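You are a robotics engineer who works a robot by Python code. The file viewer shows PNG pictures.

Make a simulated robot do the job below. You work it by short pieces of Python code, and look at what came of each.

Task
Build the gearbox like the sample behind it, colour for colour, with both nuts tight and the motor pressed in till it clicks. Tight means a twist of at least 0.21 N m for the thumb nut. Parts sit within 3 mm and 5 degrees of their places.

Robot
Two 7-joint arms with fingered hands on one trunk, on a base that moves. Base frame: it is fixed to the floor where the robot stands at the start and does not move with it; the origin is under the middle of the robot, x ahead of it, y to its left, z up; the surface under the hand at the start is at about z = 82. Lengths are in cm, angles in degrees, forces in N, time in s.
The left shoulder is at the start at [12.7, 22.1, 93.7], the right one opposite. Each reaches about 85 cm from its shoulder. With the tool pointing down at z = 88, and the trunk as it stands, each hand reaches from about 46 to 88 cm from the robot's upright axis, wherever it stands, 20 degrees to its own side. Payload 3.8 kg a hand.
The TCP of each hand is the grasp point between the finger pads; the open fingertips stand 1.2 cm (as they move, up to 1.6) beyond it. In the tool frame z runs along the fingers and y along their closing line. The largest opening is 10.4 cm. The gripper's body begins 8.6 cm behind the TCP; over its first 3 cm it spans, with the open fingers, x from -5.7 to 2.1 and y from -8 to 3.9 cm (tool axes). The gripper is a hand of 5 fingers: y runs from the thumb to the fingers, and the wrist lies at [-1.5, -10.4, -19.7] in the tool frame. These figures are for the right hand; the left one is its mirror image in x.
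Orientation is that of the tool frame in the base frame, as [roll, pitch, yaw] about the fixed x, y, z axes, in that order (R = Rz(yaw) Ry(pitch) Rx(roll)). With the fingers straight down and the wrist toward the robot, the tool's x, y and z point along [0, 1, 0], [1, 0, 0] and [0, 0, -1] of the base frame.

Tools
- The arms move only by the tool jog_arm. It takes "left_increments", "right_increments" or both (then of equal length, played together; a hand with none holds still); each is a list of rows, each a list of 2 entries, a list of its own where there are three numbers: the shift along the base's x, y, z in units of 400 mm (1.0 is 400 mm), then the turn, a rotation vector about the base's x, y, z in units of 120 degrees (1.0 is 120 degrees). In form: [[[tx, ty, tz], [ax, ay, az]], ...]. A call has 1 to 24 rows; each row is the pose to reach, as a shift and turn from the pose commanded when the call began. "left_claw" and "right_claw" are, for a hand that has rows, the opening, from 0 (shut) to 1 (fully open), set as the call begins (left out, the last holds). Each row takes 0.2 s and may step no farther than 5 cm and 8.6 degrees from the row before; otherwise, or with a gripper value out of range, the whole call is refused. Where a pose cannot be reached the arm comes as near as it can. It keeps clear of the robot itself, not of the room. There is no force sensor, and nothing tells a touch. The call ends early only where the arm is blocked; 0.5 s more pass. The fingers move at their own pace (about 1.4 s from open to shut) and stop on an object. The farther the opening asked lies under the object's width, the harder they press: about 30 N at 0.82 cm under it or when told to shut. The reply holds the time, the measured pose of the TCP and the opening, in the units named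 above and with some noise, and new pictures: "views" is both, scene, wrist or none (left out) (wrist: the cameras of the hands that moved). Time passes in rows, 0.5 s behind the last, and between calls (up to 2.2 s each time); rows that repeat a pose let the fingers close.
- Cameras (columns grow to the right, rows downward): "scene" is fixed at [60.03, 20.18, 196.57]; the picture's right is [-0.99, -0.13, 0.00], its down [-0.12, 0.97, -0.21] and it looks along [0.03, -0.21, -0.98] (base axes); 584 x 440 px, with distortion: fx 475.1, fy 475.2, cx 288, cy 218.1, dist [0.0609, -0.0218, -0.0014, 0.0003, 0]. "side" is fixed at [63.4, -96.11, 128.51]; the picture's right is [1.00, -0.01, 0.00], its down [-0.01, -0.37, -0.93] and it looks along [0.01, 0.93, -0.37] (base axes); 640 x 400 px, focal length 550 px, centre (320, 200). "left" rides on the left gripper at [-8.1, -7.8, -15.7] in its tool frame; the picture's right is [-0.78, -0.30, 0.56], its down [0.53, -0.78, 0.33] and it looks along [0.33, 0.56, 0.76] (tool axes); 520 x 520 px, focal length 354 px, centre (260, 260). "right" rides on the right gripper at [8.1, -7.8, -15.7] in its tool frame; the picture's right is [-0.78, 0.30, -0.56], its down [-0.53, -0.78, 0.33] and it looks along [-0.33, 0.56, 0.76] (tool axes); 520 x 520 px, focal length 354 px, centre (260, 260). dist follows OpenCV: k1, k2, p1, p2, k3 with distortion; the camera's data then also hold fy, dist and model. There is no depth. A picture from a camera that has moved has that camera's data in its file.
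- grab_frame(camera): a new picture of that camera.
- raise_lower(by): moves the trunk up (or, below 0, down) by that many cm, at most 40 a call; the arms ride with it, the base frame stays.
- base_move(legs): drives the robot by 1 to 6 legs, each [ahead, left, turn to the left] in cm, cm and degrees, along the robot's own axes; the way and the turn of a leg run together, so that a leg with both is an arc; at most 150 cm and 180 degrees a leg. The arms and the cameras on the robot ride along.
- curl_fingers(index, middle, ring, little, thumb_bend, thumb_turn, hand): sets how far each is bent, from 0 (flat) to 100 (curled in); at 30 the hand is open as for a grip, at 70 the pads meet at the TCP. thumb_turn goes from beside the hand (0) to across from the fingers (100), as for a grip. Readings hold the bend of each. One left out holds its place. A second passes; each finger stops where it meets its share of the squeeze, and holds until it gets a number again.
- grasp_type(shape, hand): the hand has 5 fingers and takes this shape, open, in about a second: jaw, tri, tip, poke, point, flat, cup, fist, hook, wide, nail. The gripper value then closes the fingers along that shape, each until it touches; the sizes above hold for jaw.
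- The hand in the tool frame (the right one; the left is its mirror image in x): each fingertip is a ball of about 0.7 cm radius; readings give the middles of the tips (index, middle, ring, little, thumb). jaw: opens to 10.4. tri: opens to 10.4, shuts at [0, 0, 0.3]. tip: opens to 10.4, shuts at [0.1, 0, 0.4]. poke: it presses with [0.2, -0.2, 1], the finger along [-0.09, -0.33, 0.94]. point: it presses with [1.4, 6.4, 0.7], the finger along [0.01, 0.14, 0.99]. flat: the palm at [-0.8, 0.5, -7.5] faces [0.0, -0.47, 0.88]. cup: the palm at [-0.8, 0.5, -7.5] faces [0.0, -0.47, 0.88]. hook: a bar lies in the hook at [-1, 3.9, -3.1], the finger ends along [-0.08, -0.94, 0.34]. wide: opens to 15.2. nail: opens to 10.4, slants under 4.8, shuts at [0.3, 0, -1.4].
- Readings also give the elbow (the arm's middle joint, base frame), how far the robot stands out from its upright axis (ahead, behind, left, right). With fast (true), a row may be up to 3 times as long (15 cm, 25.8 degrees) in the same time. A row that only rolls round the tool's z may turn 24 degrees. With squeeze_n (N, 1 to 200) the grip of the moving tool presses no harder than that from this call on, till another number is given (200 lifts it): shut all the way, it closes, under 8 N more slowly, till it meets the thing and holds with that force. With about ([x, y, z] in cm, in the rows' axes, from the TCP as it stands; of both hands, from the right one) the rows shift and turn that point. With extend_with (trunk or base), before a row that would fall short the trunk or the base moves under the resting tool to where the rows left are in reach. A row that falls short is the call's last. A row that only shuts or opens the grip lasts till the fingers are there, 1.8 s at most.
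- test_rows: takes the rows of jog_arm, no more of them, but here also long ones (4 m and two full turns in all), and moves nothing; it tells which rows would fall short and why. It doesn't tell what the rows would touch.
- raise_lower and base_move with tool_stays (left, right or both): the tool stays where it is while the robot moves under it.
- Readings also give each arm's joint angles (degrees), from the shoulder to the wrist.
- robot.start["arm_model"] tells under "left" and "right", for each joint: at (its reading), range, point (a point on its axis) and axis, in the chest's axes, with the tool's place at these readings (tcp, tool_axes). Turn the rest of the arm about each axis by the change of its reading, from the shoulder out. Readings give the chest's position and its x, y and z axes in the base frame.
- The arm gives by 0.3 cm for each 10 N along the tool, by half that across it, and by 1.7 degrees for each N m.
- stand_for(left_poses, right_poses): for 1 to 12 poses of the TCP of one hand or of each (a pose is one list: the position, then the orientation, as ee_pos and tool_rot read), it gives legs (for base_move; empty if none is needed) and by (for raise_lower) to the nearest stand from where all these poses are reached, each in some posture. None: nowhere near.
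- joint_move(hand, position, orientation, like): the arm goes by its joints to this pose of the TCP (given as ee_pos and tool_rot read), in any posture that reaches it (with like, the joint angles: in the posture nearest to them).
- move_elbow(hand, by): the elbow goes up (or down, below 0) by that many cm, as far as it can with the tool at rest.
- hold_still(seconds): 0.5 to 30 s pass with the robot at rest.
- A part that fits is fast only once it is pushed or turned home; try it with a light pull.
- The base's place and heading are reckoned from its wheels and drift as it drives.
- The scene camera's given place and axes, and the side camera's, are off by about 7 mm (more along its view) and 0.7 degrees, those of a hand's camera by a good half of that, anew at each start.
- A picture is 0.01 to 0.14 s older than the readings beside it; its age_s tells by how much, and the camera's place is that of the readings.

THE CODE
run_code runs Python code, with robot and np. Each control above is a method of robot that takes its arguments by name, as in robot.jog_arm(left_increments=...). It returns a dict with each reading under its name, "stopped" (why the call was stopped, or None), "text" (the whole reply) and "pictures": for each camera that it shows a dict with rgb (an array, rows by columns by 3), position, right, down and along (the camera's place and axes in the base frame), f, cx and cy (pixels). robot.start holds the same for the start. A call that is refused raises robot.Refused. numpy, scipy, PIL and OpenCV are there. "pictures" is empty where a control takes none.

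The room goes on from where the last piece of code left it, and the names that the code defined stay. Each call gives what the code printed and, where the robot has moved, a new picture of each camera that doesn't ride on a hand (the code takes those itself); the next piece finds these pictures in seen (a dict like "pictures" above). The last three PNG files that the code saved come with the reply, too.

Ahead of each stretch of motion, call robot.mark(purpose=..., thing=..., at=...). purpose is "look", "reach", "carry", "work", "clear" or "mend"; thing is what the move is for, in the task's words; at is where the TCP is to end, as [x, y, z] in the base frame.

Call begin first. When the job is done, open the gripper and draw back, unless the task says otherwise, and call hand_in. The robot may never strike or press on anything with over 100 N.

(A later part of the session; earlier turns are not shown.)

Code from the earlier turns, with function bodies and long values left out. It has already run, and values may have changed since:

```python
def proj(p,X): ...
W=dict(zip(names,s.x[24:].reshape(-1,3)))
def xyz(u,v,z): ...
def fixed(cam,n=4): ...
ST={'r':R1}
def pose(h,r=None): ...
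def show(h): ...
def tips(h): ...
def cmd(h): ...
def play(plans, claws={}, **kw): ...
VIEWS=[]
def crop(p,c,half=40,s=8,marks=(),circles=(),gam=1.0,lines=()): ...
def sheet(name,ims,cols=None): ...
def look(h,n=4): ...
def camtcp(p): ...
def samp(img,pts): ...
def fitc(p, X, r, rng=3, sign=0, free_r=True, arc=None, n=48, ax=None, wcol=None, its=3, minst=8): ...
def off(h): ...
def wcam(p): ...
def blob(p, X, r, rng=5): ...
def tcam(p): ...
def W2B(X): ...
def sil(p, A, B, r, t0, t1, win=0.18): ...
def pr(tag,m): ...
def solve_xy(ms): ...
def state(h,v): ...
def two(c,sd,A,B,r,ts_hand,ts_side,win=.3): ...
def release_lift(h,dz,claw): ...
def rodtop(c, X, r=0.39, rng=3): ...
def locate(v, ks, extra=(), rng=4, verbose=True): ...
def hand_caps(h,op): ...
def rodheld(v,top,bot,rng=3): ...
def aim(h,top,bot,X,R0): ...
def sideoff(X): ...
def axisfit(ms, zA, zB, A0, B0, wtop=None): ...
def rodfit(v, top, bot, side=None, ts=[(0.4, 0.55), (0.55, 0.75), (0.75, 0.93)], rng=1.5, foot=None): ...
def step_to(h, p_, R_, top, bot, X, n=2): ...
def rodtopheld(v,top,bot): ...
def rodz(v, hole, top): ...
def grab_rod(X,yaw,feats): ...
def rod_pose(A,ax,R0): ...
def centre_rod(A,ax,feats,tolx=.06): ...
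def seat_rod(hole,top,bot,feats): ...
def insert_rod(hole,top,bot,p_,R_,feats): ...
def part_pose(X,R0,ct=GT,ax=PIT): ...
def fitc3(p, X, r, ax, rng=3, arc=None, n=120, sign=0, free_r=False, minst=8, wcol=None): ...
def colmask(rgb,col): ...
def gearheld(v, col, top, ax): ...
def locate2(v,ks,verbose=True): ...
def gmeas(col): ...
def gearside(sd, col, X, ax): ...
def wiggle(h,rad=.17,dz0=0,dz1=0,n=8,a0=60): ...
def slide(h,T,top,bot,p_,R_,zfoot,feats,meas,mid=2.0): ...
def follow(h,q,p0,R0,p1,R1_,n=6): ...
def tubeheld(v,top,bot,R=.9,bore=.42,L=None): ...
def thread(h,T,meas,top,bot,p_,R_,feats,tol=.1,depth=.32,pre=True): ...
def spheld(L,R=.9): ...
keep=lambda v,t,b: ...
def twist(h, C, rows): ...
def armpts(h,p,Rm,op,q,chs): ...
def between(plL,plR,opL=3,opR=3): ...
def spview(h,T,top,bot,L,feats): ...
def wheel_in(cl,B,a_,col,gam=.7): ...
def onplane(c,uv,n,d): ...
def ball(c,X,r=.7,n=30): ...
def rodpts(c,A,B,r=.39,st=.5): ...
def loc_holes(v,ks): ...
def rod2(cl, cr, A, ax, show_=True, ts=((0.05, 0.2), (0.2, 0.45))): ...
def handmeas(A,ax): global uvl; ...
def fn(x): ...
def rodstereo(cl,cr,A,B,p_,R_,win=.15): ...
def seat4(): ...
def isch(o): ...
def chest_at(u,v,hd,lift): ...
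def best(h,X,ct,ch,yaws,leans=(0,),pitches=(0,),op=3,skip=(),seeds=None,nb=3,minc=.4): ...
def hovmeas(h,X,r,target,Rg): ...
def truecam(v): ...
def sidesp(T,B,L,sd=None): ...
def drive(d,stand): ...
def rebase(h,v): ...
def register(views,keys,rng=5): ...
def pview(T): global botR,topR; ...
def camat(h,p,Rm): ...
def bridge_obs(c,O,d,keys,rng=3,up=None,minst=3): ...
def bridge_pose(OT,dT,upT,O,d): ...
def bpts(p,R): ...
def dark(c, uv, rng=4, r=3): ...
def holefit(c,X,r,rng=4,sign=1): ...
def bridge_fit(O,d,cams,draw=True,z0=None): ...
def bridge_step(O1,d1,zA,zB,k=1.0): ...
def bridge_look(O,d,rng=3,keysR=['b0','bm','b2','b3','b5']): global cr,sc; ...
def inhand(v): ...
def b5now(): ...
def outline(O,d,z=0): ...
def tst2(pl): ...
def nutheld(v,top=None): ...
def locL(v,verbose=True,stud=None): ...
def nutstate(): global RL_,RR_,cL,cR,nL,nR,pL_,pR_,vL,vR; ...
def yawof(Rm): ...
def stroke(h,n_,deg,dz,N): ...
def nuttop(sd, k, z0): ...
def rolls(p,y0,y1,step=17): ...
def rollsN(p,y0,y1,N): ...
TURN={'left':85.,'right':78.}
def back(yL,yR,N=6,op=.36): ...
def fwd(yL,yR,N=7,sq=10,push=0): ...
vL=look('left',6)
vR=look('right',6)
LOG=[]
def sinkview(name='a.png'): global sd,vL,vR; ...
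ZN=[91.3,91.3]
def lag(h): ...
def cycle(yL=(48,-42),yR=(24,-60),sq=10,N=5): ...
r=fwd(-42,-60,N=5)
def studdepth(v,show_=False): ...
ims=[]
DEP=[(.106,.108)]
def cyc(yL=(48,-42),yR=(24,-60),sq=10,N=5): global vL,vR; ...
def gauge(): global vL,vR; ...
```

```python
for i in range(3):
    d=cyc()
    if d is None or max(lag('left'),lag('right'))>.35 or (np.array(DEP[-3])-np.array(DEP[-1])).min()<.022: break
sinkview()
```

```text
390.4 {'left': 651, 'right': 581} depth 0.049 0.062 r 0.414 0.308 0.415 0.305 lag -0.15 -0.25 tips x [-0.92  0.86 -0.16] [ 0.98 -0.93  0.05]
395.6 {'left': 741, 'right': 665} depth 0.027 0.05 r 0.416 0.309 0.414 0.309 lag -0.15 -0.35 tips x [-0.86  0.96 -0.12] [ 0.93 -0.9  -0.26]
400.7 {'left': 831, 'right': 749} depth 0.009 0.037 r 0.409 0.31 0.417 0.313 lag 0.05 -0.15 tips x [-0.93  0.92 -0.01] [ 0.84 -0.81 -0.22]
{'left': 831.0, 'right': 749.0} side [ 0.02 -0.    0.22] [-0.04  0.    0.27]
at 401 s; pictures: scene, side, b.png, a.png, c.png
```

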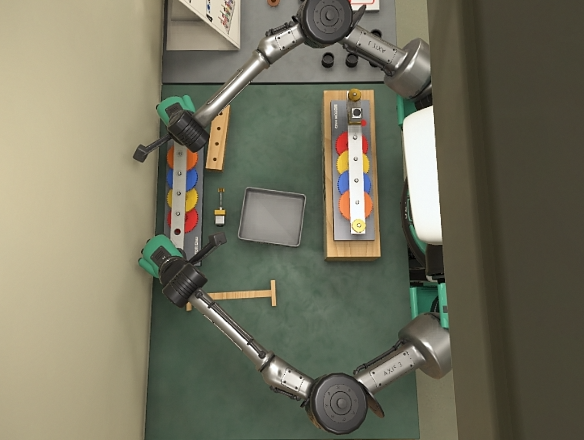

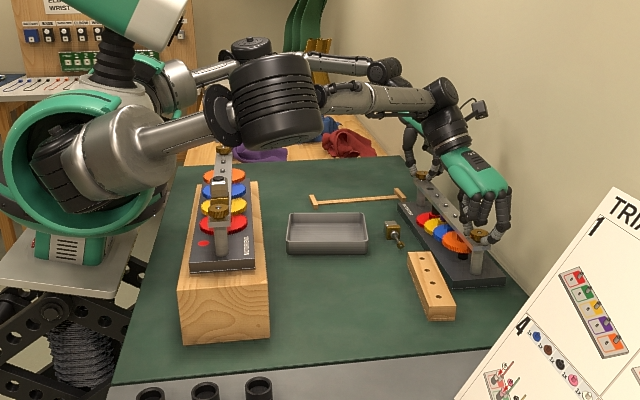

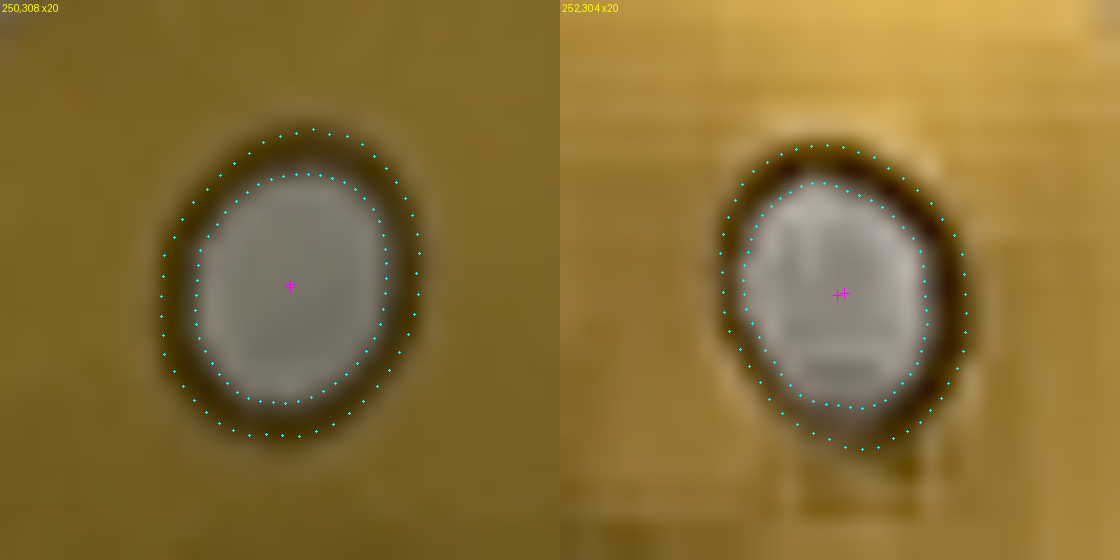

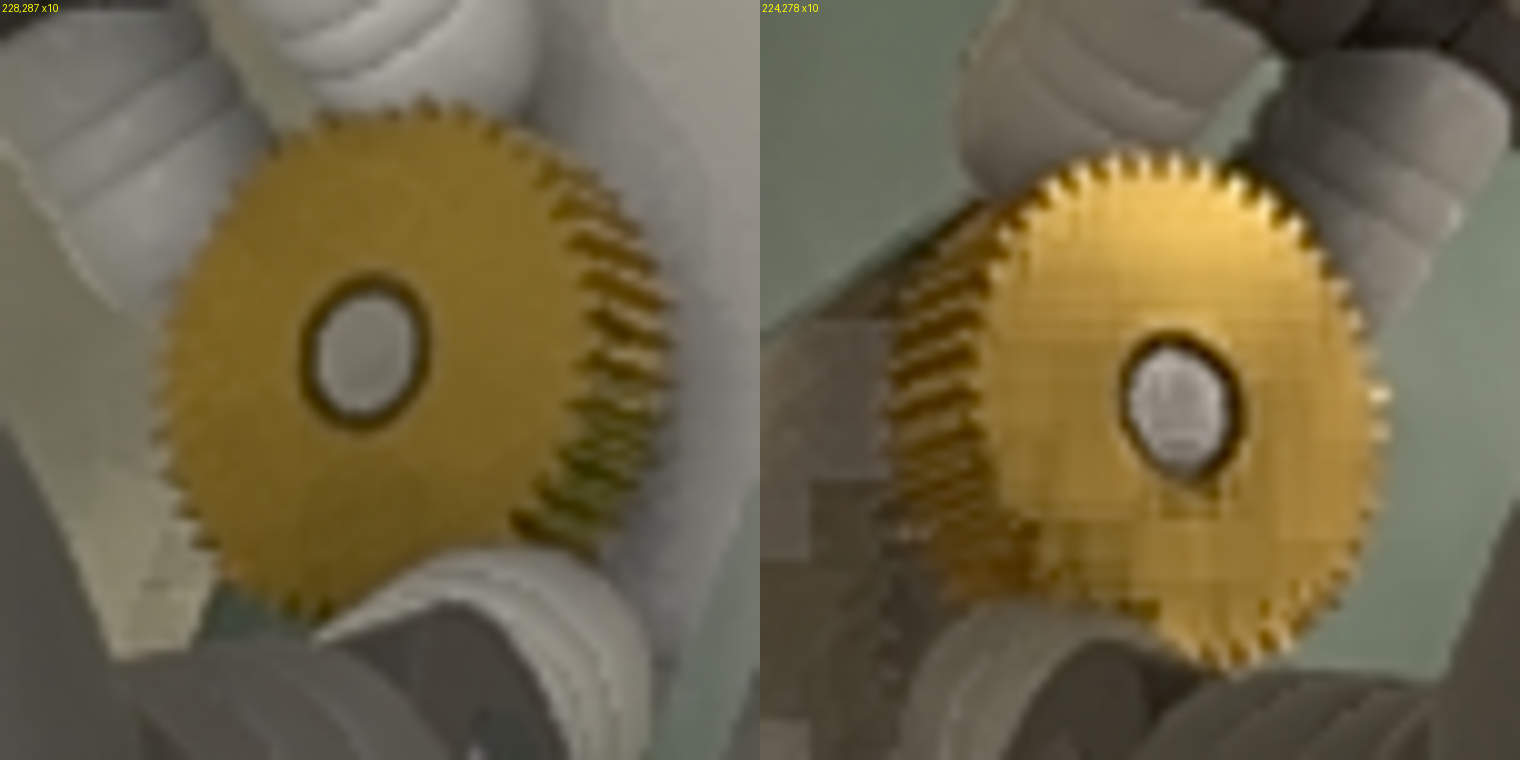

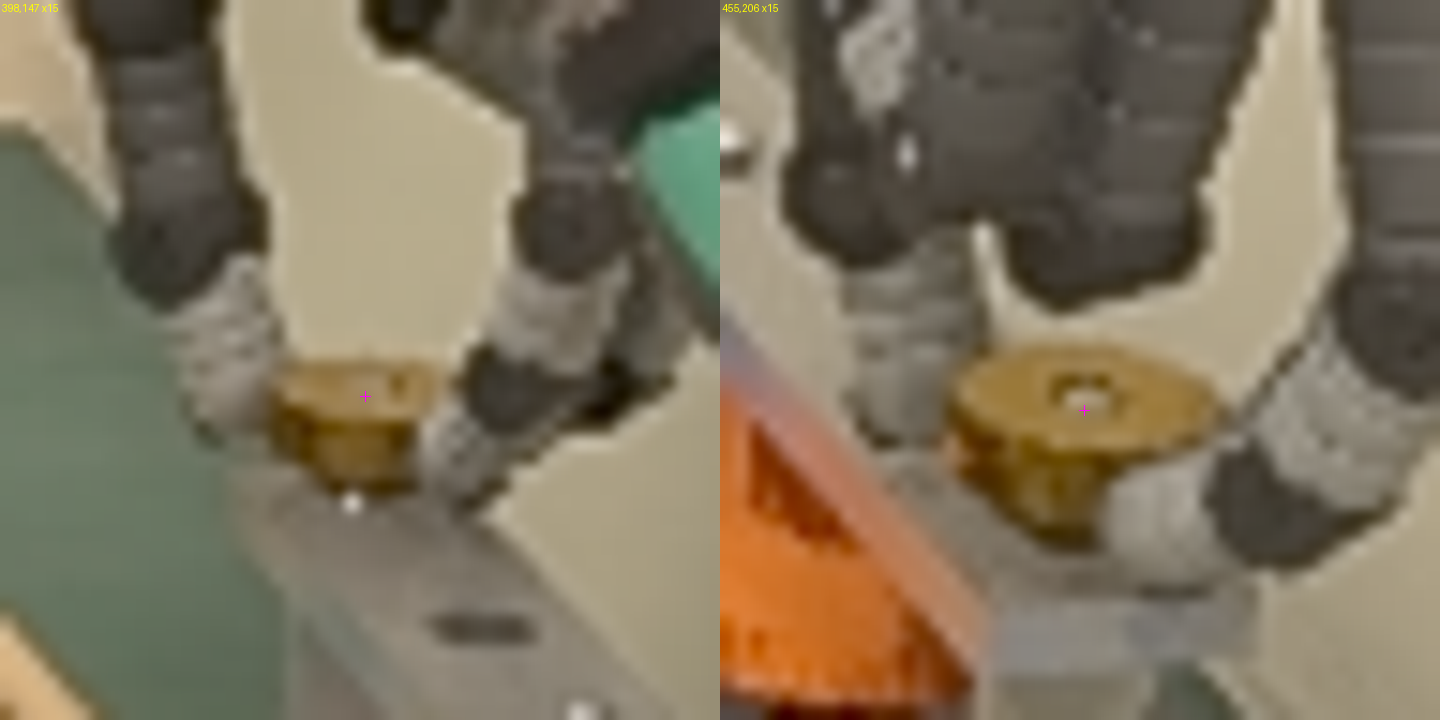

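```python
sd=fixed('side',16); sc=fixed('scene',12)
sheet('a.png',[crop(sd,proj(sd,W['snutA'])[0]+[0,4],20,18,[],[],.7),crop(sd,proj(sd,W['studB'])[0]+[0,4],20,18,[],[],.7)])
sheet('b.png',[crop(sd,proj(sd,W['snutB'])[0]+[0,3],15,24,[],[],.7),crop(sd,proj(sd,W['studA'])[0]+[0,3],15,24,[],[],.7)])
# earlier close views of the sample nuts
cand=[]
for i,v in enumerate(VIEWS):
    c=wcam(v)
    for k in('snutA','snutB'):
        d=(W[k]-c['position'])@c['along']; P=proj(c,W[k])[0]
        if d>5 and 20<P[0]<500 and 20<P[1]<500: cand.append((round(float(np.linalg.norm(W[k]-c['position'])),1),i,k))
print(sorted(cand)[:8]); 
sheet('c.png',[crop(wcam(VIEWS[i]),proj(wcam(VIEWS[i]),W[k])[0],40,5,[],[],.8) for d,i,k in sorted(cand)[:8]],4)
```

```text
[(11.3, 187, 'snutA'), (12.3, 0, 'snutA'), (22.7, 5, 'snutB'), (29.5, 4, 'snutA'), (30.8, 217, 'snutA'), (30.8, 219, 'snutA'), (30.8, 223, 'snutA'), (32.4, 215, 'snutA')]
at 401 s; pictures: a.png, b.png, c.png
```

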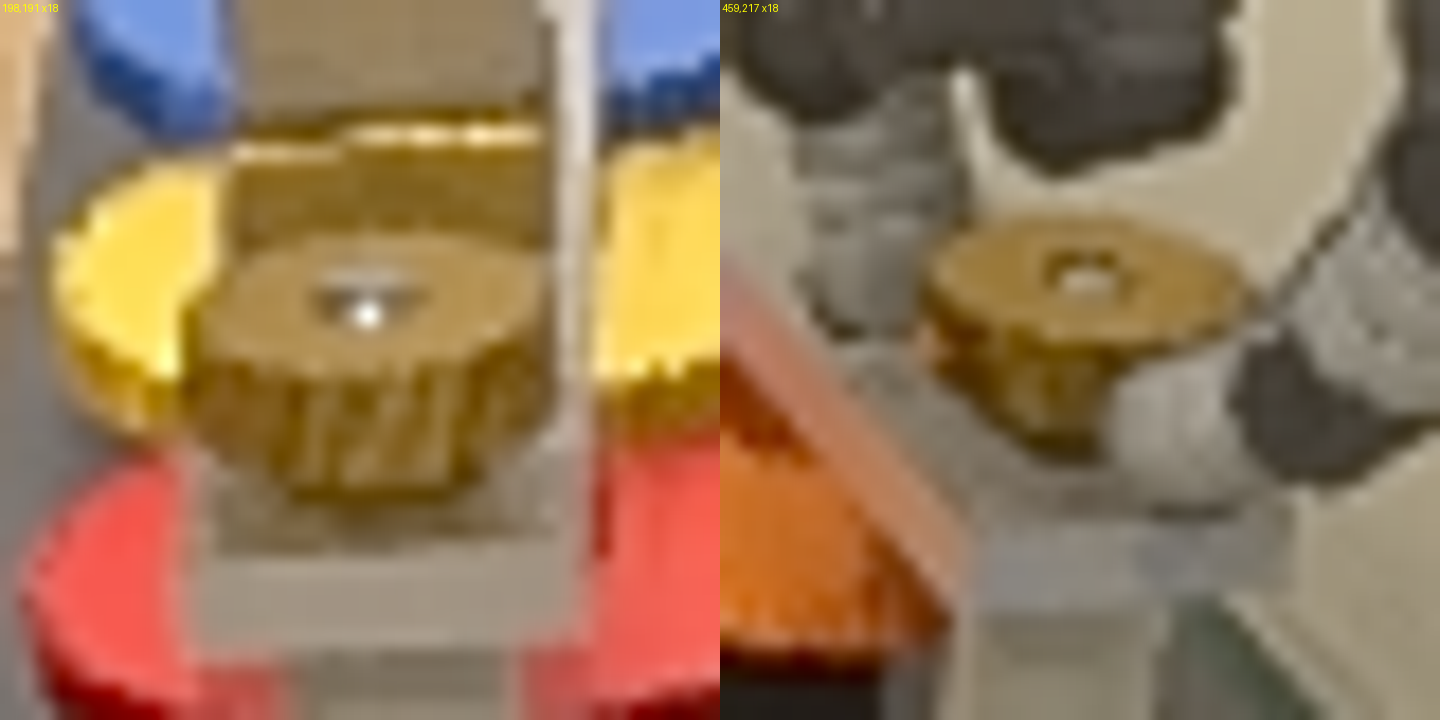

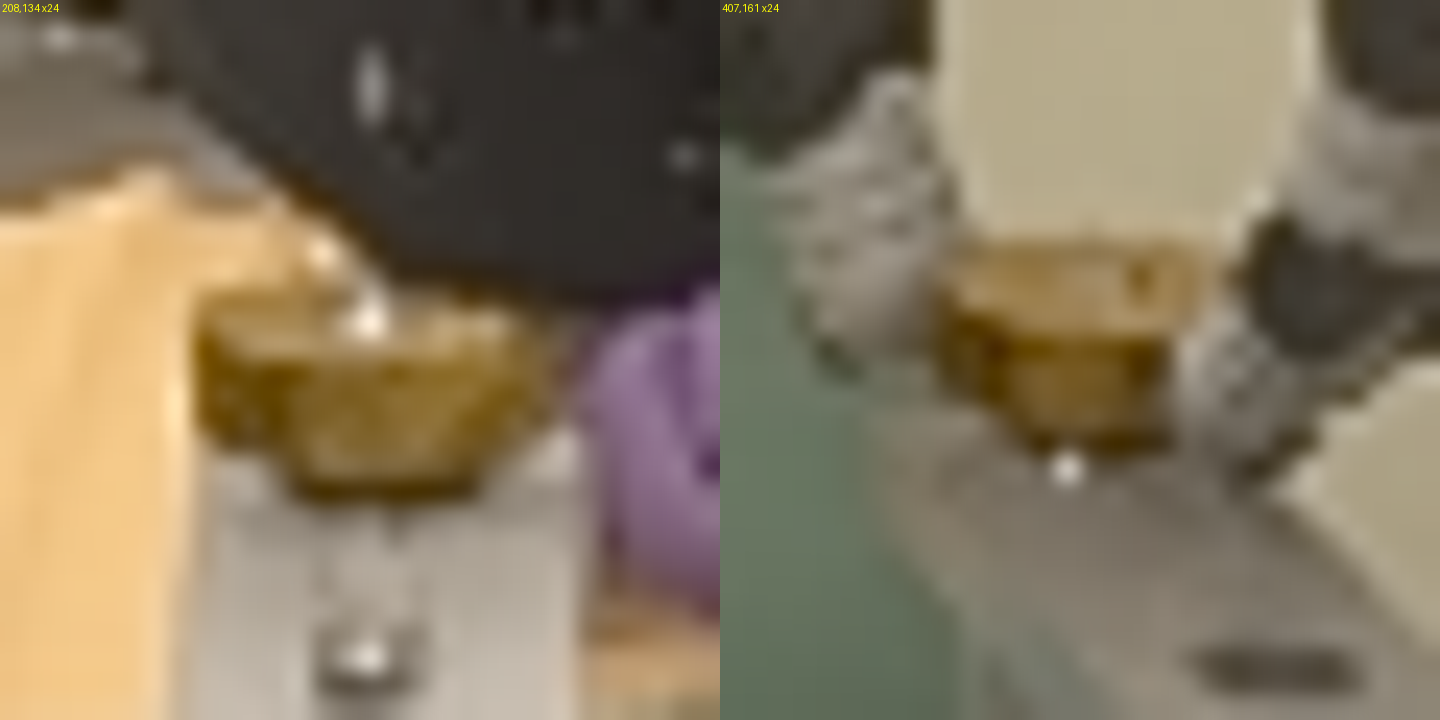

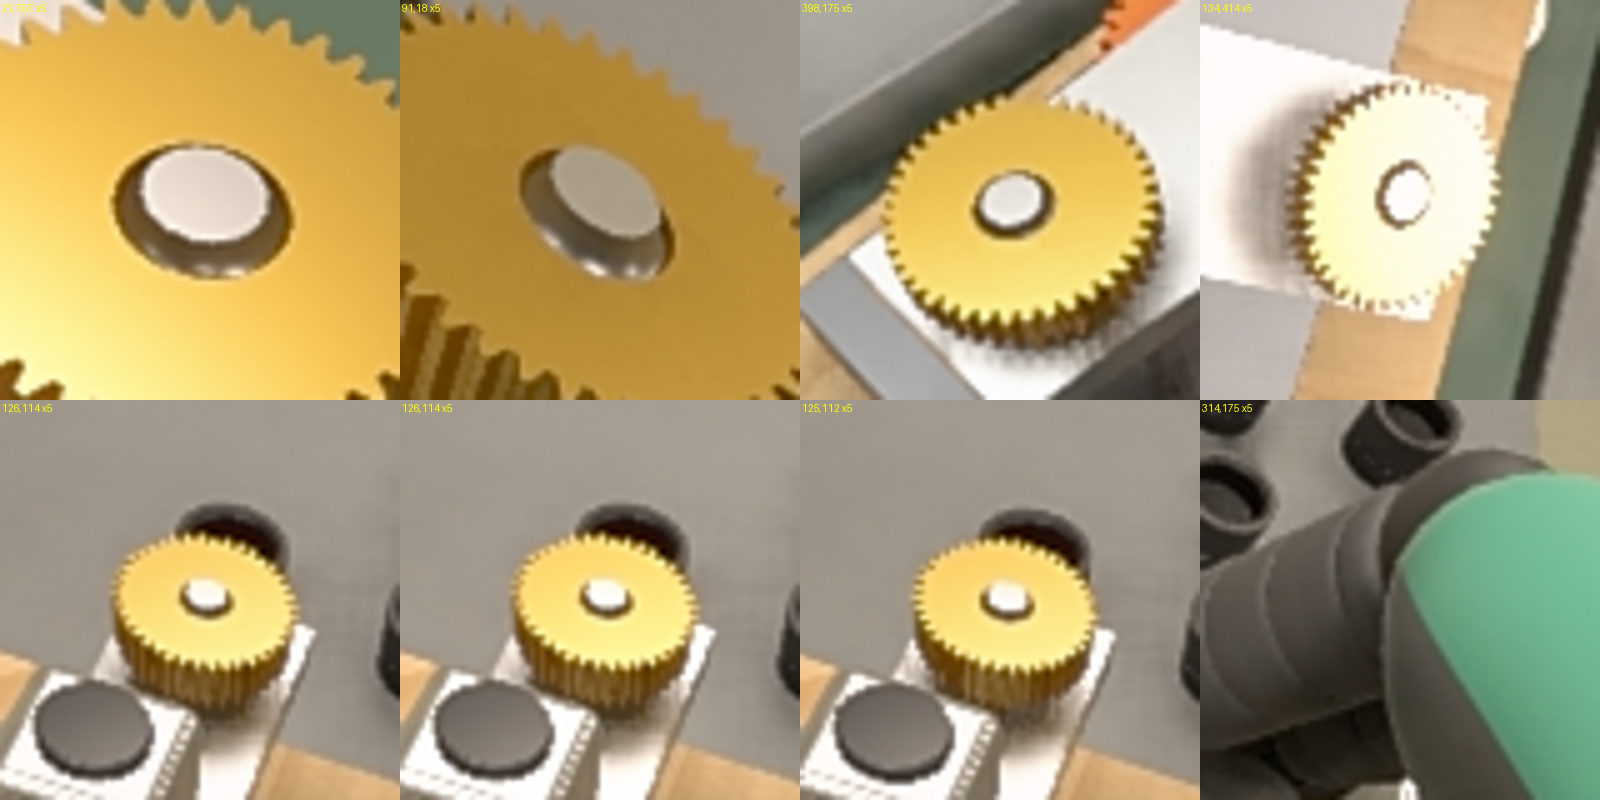

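```python
PA=xyz(86.80,-.56,91.05); PB=xyz(86.78,-29.78,91.05)
for i in range(4):
    d=cyc(sq=13)
    if d is None or max(lag('left'),lag('right'))>.35 or (np.array(DEP[-3])-np.array(DEP[-1])).min()<.018: break
sinkview()
```

```text
406.4 {'left': 921, 'right': 833} depth -0.027 0.014 r 0.418 0.311 0.417 0.312 lag -0.15 -0.15 tips x [-0.89  0.9   0.01] [ 0.91 -0.72 -0.16]
411.8 {'left': 1011, 'right': 917} depth -0.057 -0.007 r 0.415 0.307 0.417 0.31 lag -0.45 -0.35 tips x [-0.91  0.72  0.05] [ 0.93 -0.85 -0.22]
416.9 {'left': 1101, 'right': 1001} depth -0.096 -0.025 r 0.423 0.307 0.416 0.312 lag -0.25 -0.05 tips x [-0.86  0.9   0.02] [ 0.91 -1.   -0.1 ]
422.2 {'left': 1191, 'right': 1085} depth -0.125 -0.047 r 0.424 0.306 0.416 0.313 lag -0.05 -0.05 tips x [-0.86  0.97 -0.01] [ 0.88 -0.9  -0.12]
{'left': 1191.0, 'right': 1085.0} side [-0.02  0.    0.14] [-0.04  0.    0.07]
at 422 s; pictures: scene, side, b.png, a.png, c.png
```

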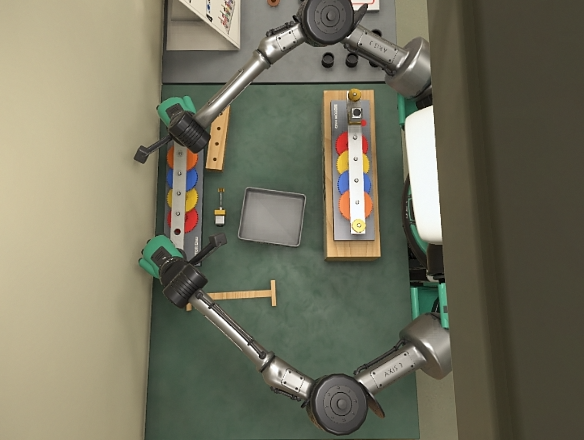

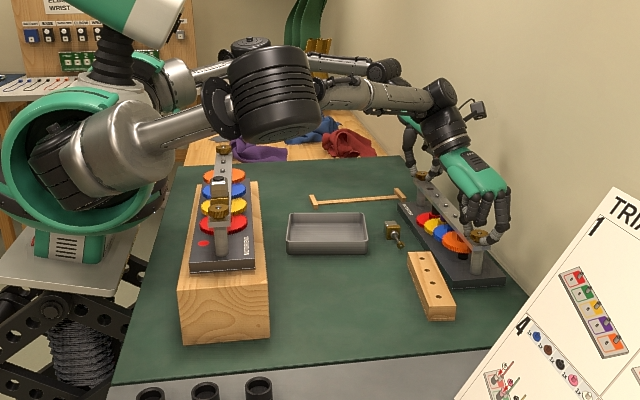

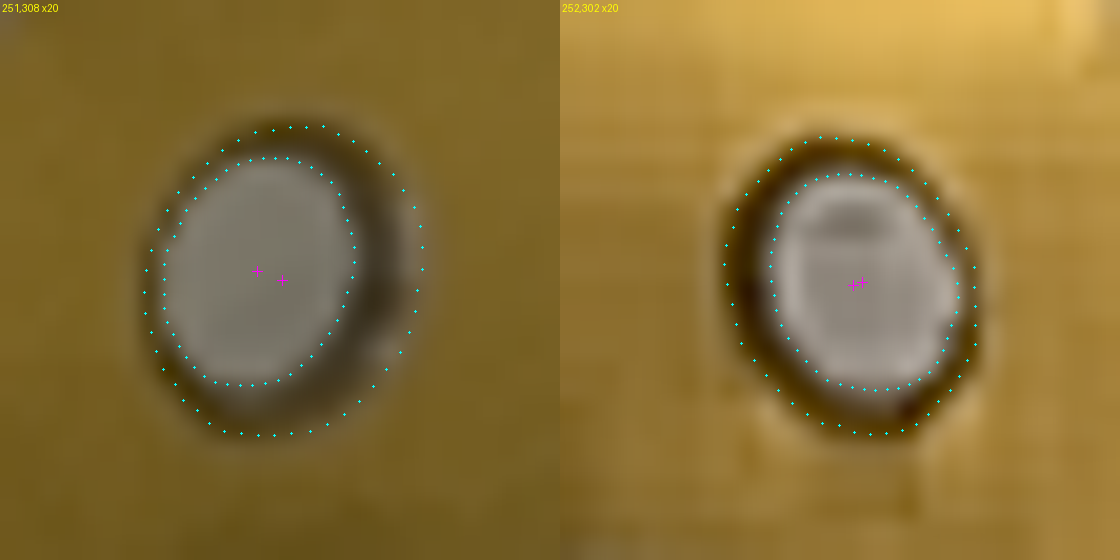

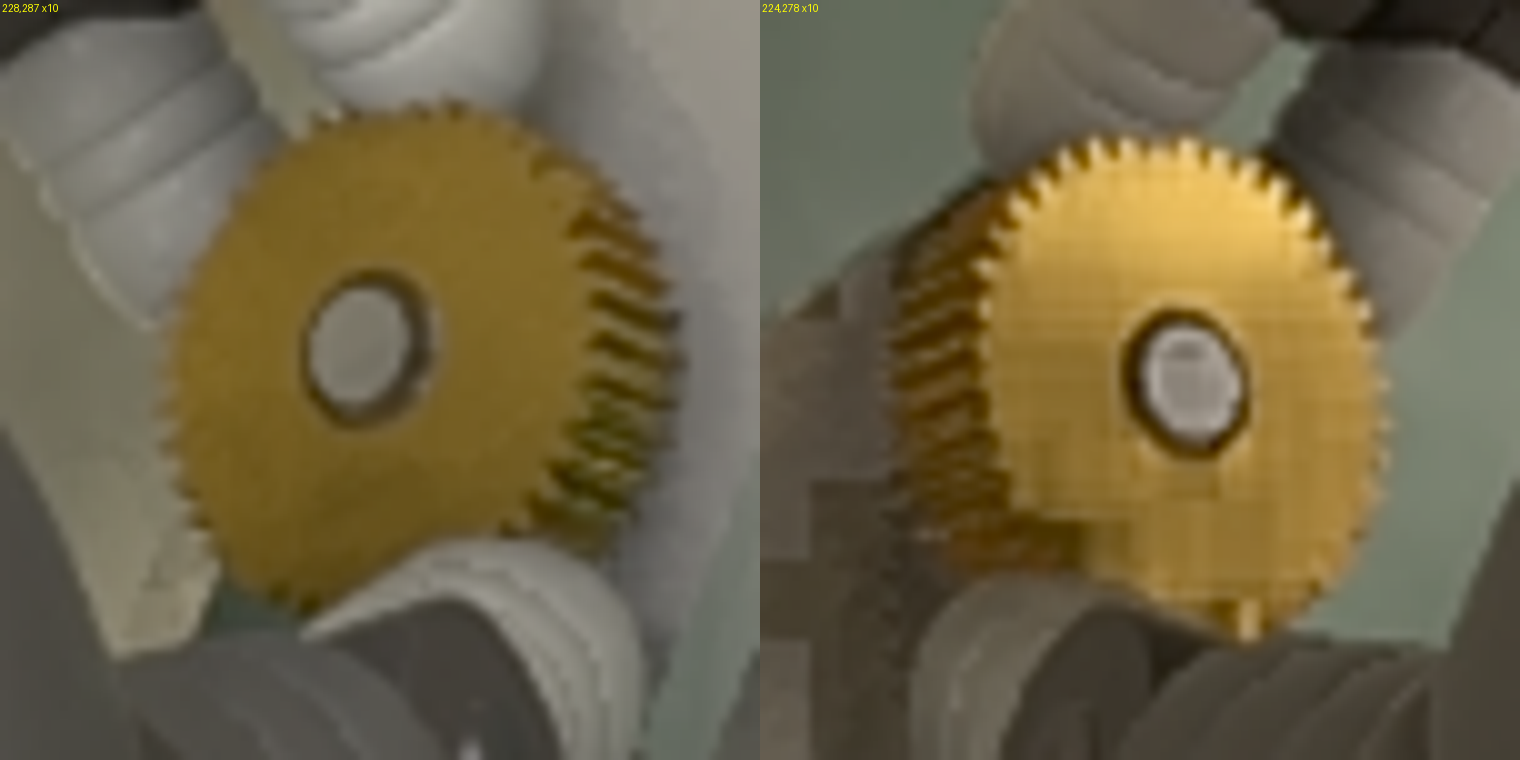

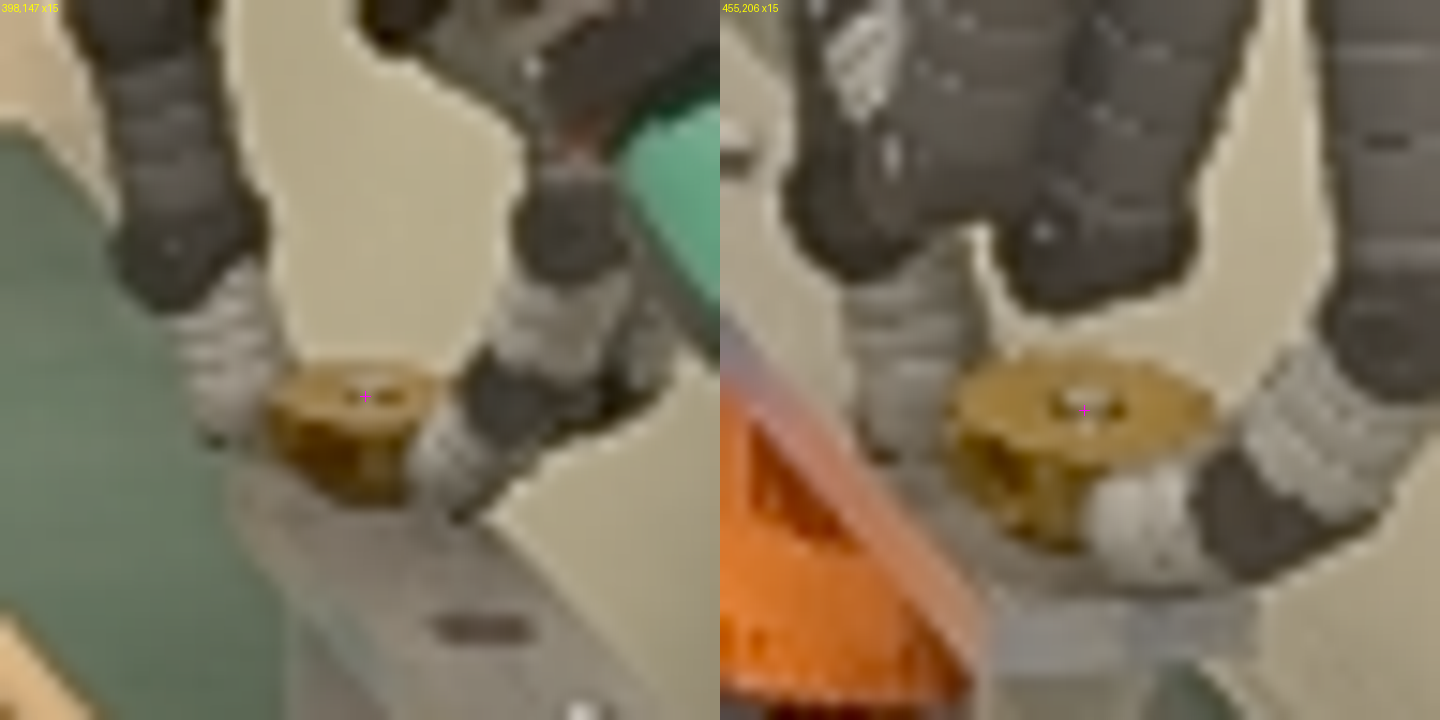

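```python
ims=[]
for i in (187,0,5):
    c=wcam(VIEWS[i]); k='snutA' if i!=5 else 'snutB'; rgb=c['rgb'].astype(float)
    t2=dict(c); t2['rgb']=np.repeat((rgb[...,0]-rgb[...,2])[...,None],3,2)*2
    fo=fitc(t2,W[k],.42,rng=6,sign=1,minst=2); fo=fitc(t2,fo['X'],fo['r'],rng=2,sign=1,minst=2)
    t3=dict(c); t3['rgb']=np.repeat(rgb[...,2:3],3,2)
    fs=fitc(t3,fo['X']+[0,0,.12],.31,rng=3,sign=-1,minst=2)
    a=proj(c,fo['X'])[0]; b=proj(c,fo['X']+[0,0,1])[0]-a; print(i,fo['r'],fs['r'],float((fs['uv']-a)@b/(b@b)))
    ims.append(crop(c,a,24,10,[a,fs['uv']],[fo['pts'],fs['pts']],.8))
sheet('a.png',ims)
```

```text
187 0.4260584228283434 0.30022822012310607 0.1511728944256822
0 0.43096993749436596 0.3003767604764791 0.1658040459234119
5 0.40529867857420543 0.30228566497749293 0.11838552989674732
at 422 s; pictures: a.png
```

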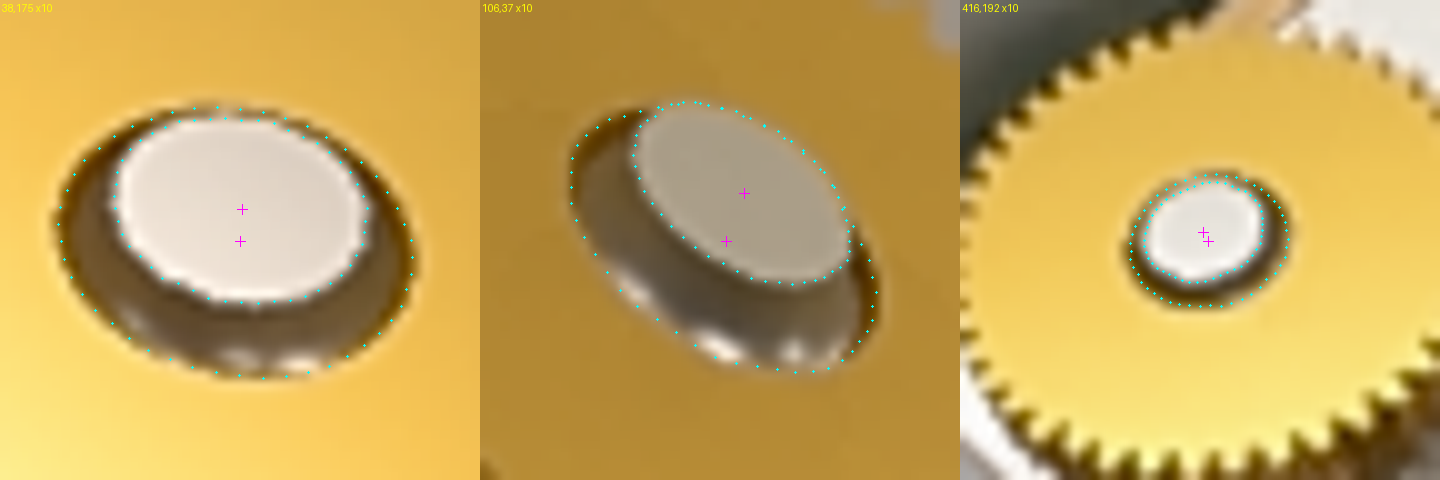

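```python
def lagm(h,v):
    p_,R_=camtcp(v); return round(yawof(R_)-yawof(cmd(h)[1]),2)
print('before',lagm('left',vL),lagm('right',vR))
PA=xyz(86.80,-.56,91.0); PB=xyz(86.78,-29.78,91.0)
d=cyc(sq=13); print(lagm('left',vL),lagm('right',vR)); tips('left'); tips('right'); sinkview()
```

```text
before -0.17 -0.0
427.7 {'left': 1281, 'right': 1169} depth -0.158 -0.064 r 0.429 0.302 0.418 0.311 lag -0.05 -0.25 tips x [-0.88  0.88  0.05] [ 0.98 -0.89 -0.09]
-0.15 -0.19
[[-0.88, 1.63, 0.42], [0.88, 1.61, 0.34], [2.47, -0.5, -6.7], [3.68, -0.52, -7.15], [0.05, -1.88, 0.24]] [63.0, 63.0, 100.0, 100.0, 60.0, 100.0]
[[0.98, 1.5, 0.44], [-0.89, 1.51, 0.43], [-2.49, -0.49, -6.55], [-3.74, -0.56, -6.99], [-0.09, -2.02, 0.21]] [64.0, 64.0, 100.0, 100.0, 62.0, 100.0]
{'left': 1281.0, 'right': 1169.0} side [-0.01  0.    0.13] [-0.12  0.    0.07]
at 428 s; pictures: scene, side, b.png, a.png, c.png
```

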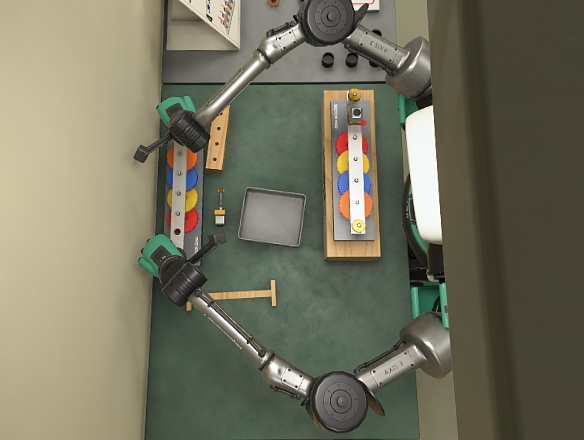

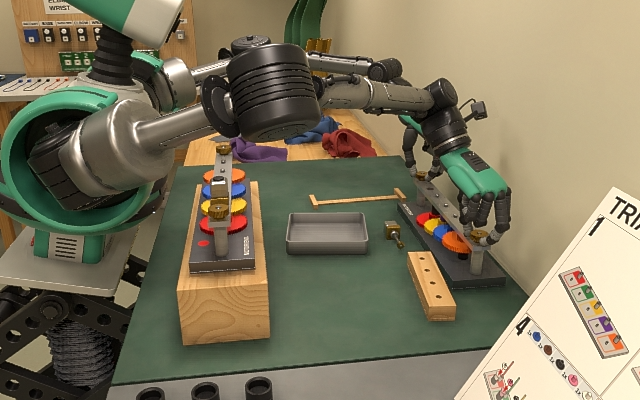

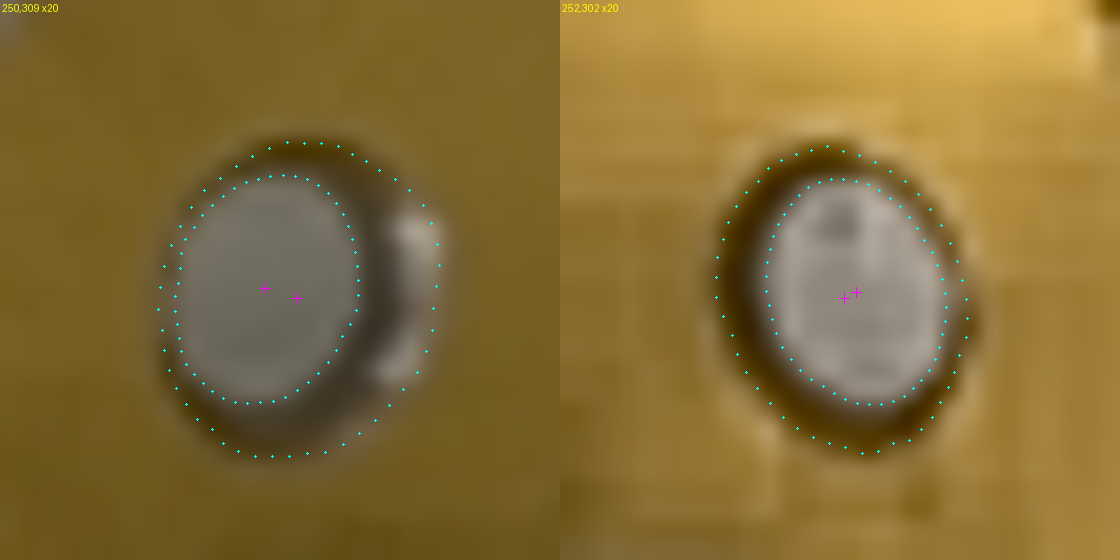

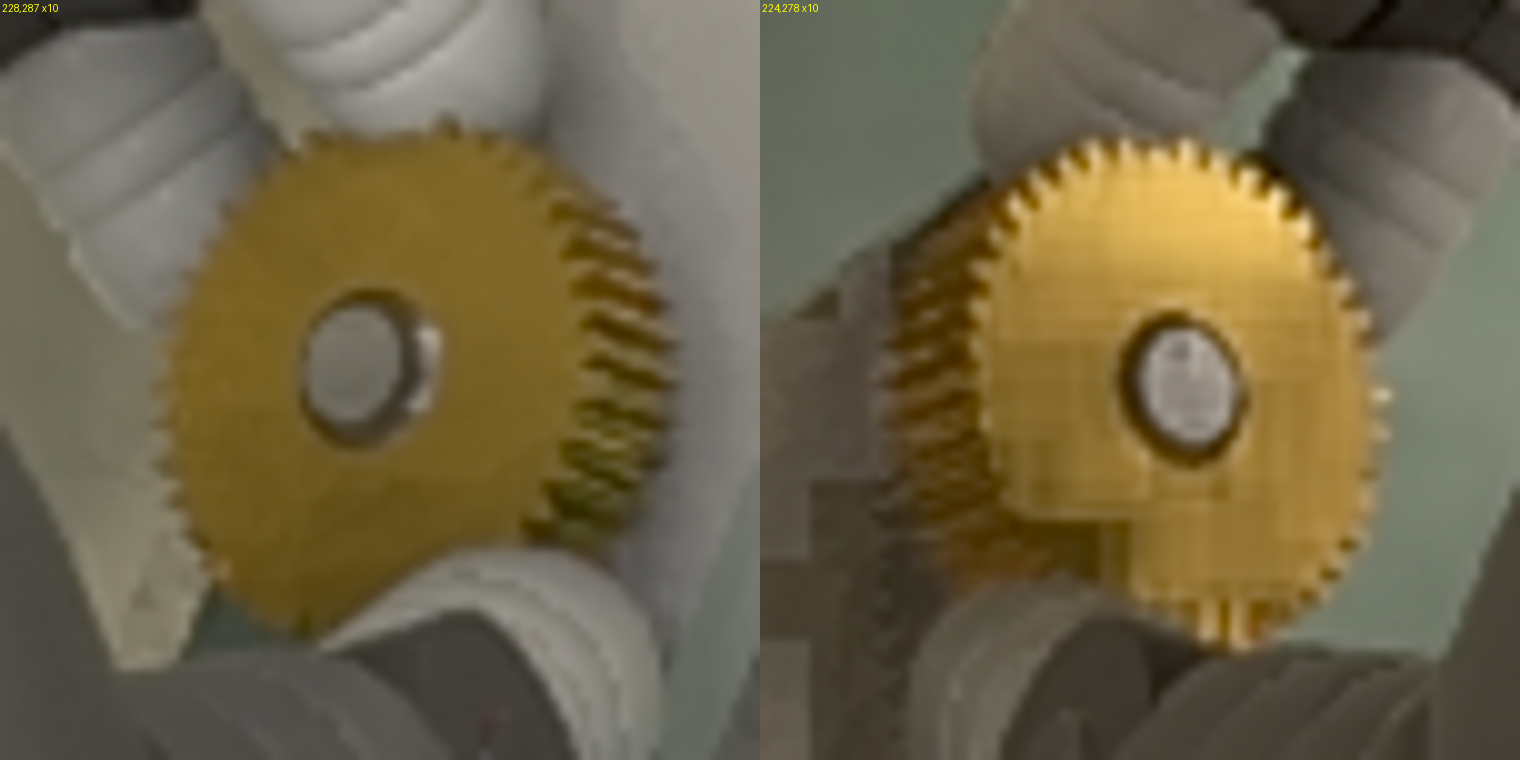

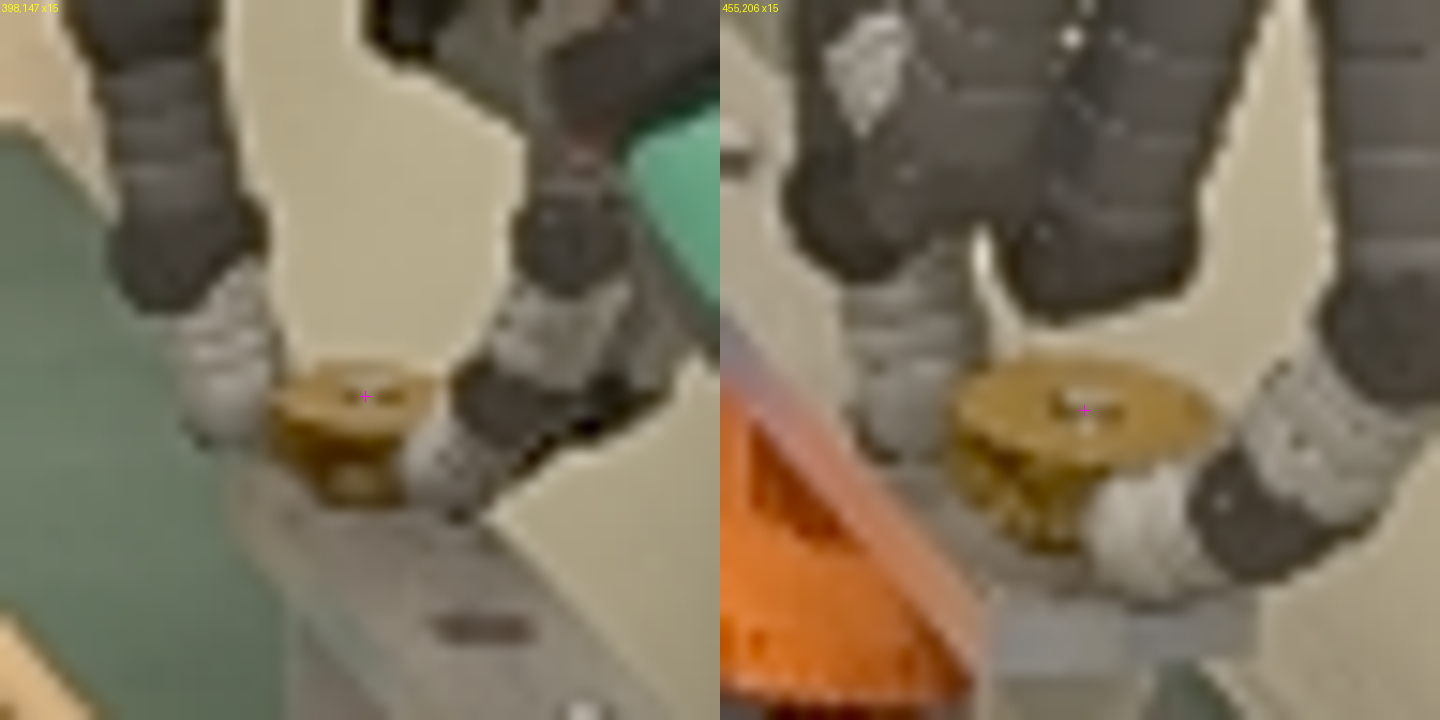

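```python
def phase(v,n=None):
    t=tcam(v); X=studdepth(v)[3].astype(float)
    rgb=t['rgb'].astype(float); t2=dict(t); t2['rgb']=np.repeat((rgb[...,0]-rgb[...,2])[...,None],3,2)*2
    X=fitc(t2,X,.42,rng=1.5,sign=1,ax=[0,0,1],minst=2,free_r=False)['X']
    cam=t['position']; a0=np.arctan2(cam[1],cam[0]); a=a0+np.radians(np.arange(-62,28,.25))*(1 if v['h']=='left' else -1)
    sig=0
    for z in (.25,.4,.55):
        P=proj(t,X+np.c_[1.36*np.cos(a),1.36*np.sin(a),0*a+z]); sig=sig+samp(rgb,P)[:,0]
    sig=sig-np.polyval(np.polyfit(a-a0,sig,3),a-a0); w=np.hanning(len(a))
    if n is None: return [(k,round(abs((sig*w*np.exp(-1j*k*a)).sum())/w.sum(),1)) for k in range(32,52,2)]
    c=(sig*w*np.exp(-1j*n*a)).sum(); return float(-np.degrees(np.angle(c))/n),float(abs(c)/w.sum())
print(phase(vL)); print(phase(vR))
```

```text
[(32, np.float64(7.3)), (34, np.float64(13.8)), (36, np.float64(18.1)), (38, np.float64(18.6)), (40, np.float64(16.5)), (42, np.float64(14.1)), (44, np.float64(11.8)), (46, np.float64(9.1)), (48, np.float64(6.0)), (50, np.float64(3.4))]
[(32, np.float64(5.9)), (34, np.float64(9.0)), (36, np.float64(10.9)), (38, np.float64(10.7)), (40, np.float64(9.0)), (42, np.float64(7.0)), (44, np.float64(5.3)), (46, np.float64(3.7)), (48, np.float64(2.3)), (50, np.float64(1.1))]
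at 428 s; pictures: none, as the robot has not moved
```

```python
def cyc2(yL=(48,-42),yR=(24,-60),sq=13,N=5):
    r=back(yL and yL[0],yR and yR[0],N=N,op=.34)
    hs=[h for h,y in(('left',yL),('right',yR)) if y]
    r=play({h:[cmd(h)] for h in hs},{h:0 for h in hs},squeeze_n=sq)
    v0={h:look(h,4) for h in hs}; pl={}
    for h,y in(('left',yL),('right',yR)):
        if y: pl[h]=rollsN(cmd(h)[0],y[0],y[1],N); TURN[h]+=y[0]-y[1]
    r=play(pl); d=gauge(); ims=[]
    for h,v in(('left',vL),('right',vR)):
        if h in hs:
            print(h,'phase',np.round(phase(v0[h],38),1),np.round(phase(v,38),1),'lag',lagm(h,v0[h]),lagm(h,v))
            ims+=[crop(tcam(w_),proj(tcam(w_),[0,0,.3])[0],38,5,[],[],.7) for w_ in(v0[h],v)]
    sheet('a.png',ims); return d
d=cyc2(); tips('left'); tips('right')
```

```text
434.7 {'left': 1371, 'right': 1253} depth 0.046 -0.086 r 0.435 0.42 0.418 0.301 lag 0.05 -0.25 tips x [-0.87  0.88 -0.02] [ 0.94 -0.94 -0.11]
left phase [ 2.9 10.9] [-2.1 16.9] lag 89.59 -0.08
right phase [-3.2 10.2] [-2.9 13.7] lag 84.12 -0.23
[[-0.87, 1.61, 0.42], [0.88, 1.57, 0.43], [2.56, -0.48, -6.56], [3.68, -0.65, -7.03], [-0.02, -1.84, 0.26]] [63.0, 63.0, 100.0, 100.0, 61.0, 100.0]
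[[0.94, 1.4, 0.4], [-0.94, 1.46, 0.36], [-2.6, -0.37, -6.47], [-3.71, -0.51, -7.08], [-0.11, -2.06, 0.33]] [64.0, 65.0, 100.0, 100.0, 62.0, 100.0]
at 435 s; pictures: scene, side, b.png, a.png
```

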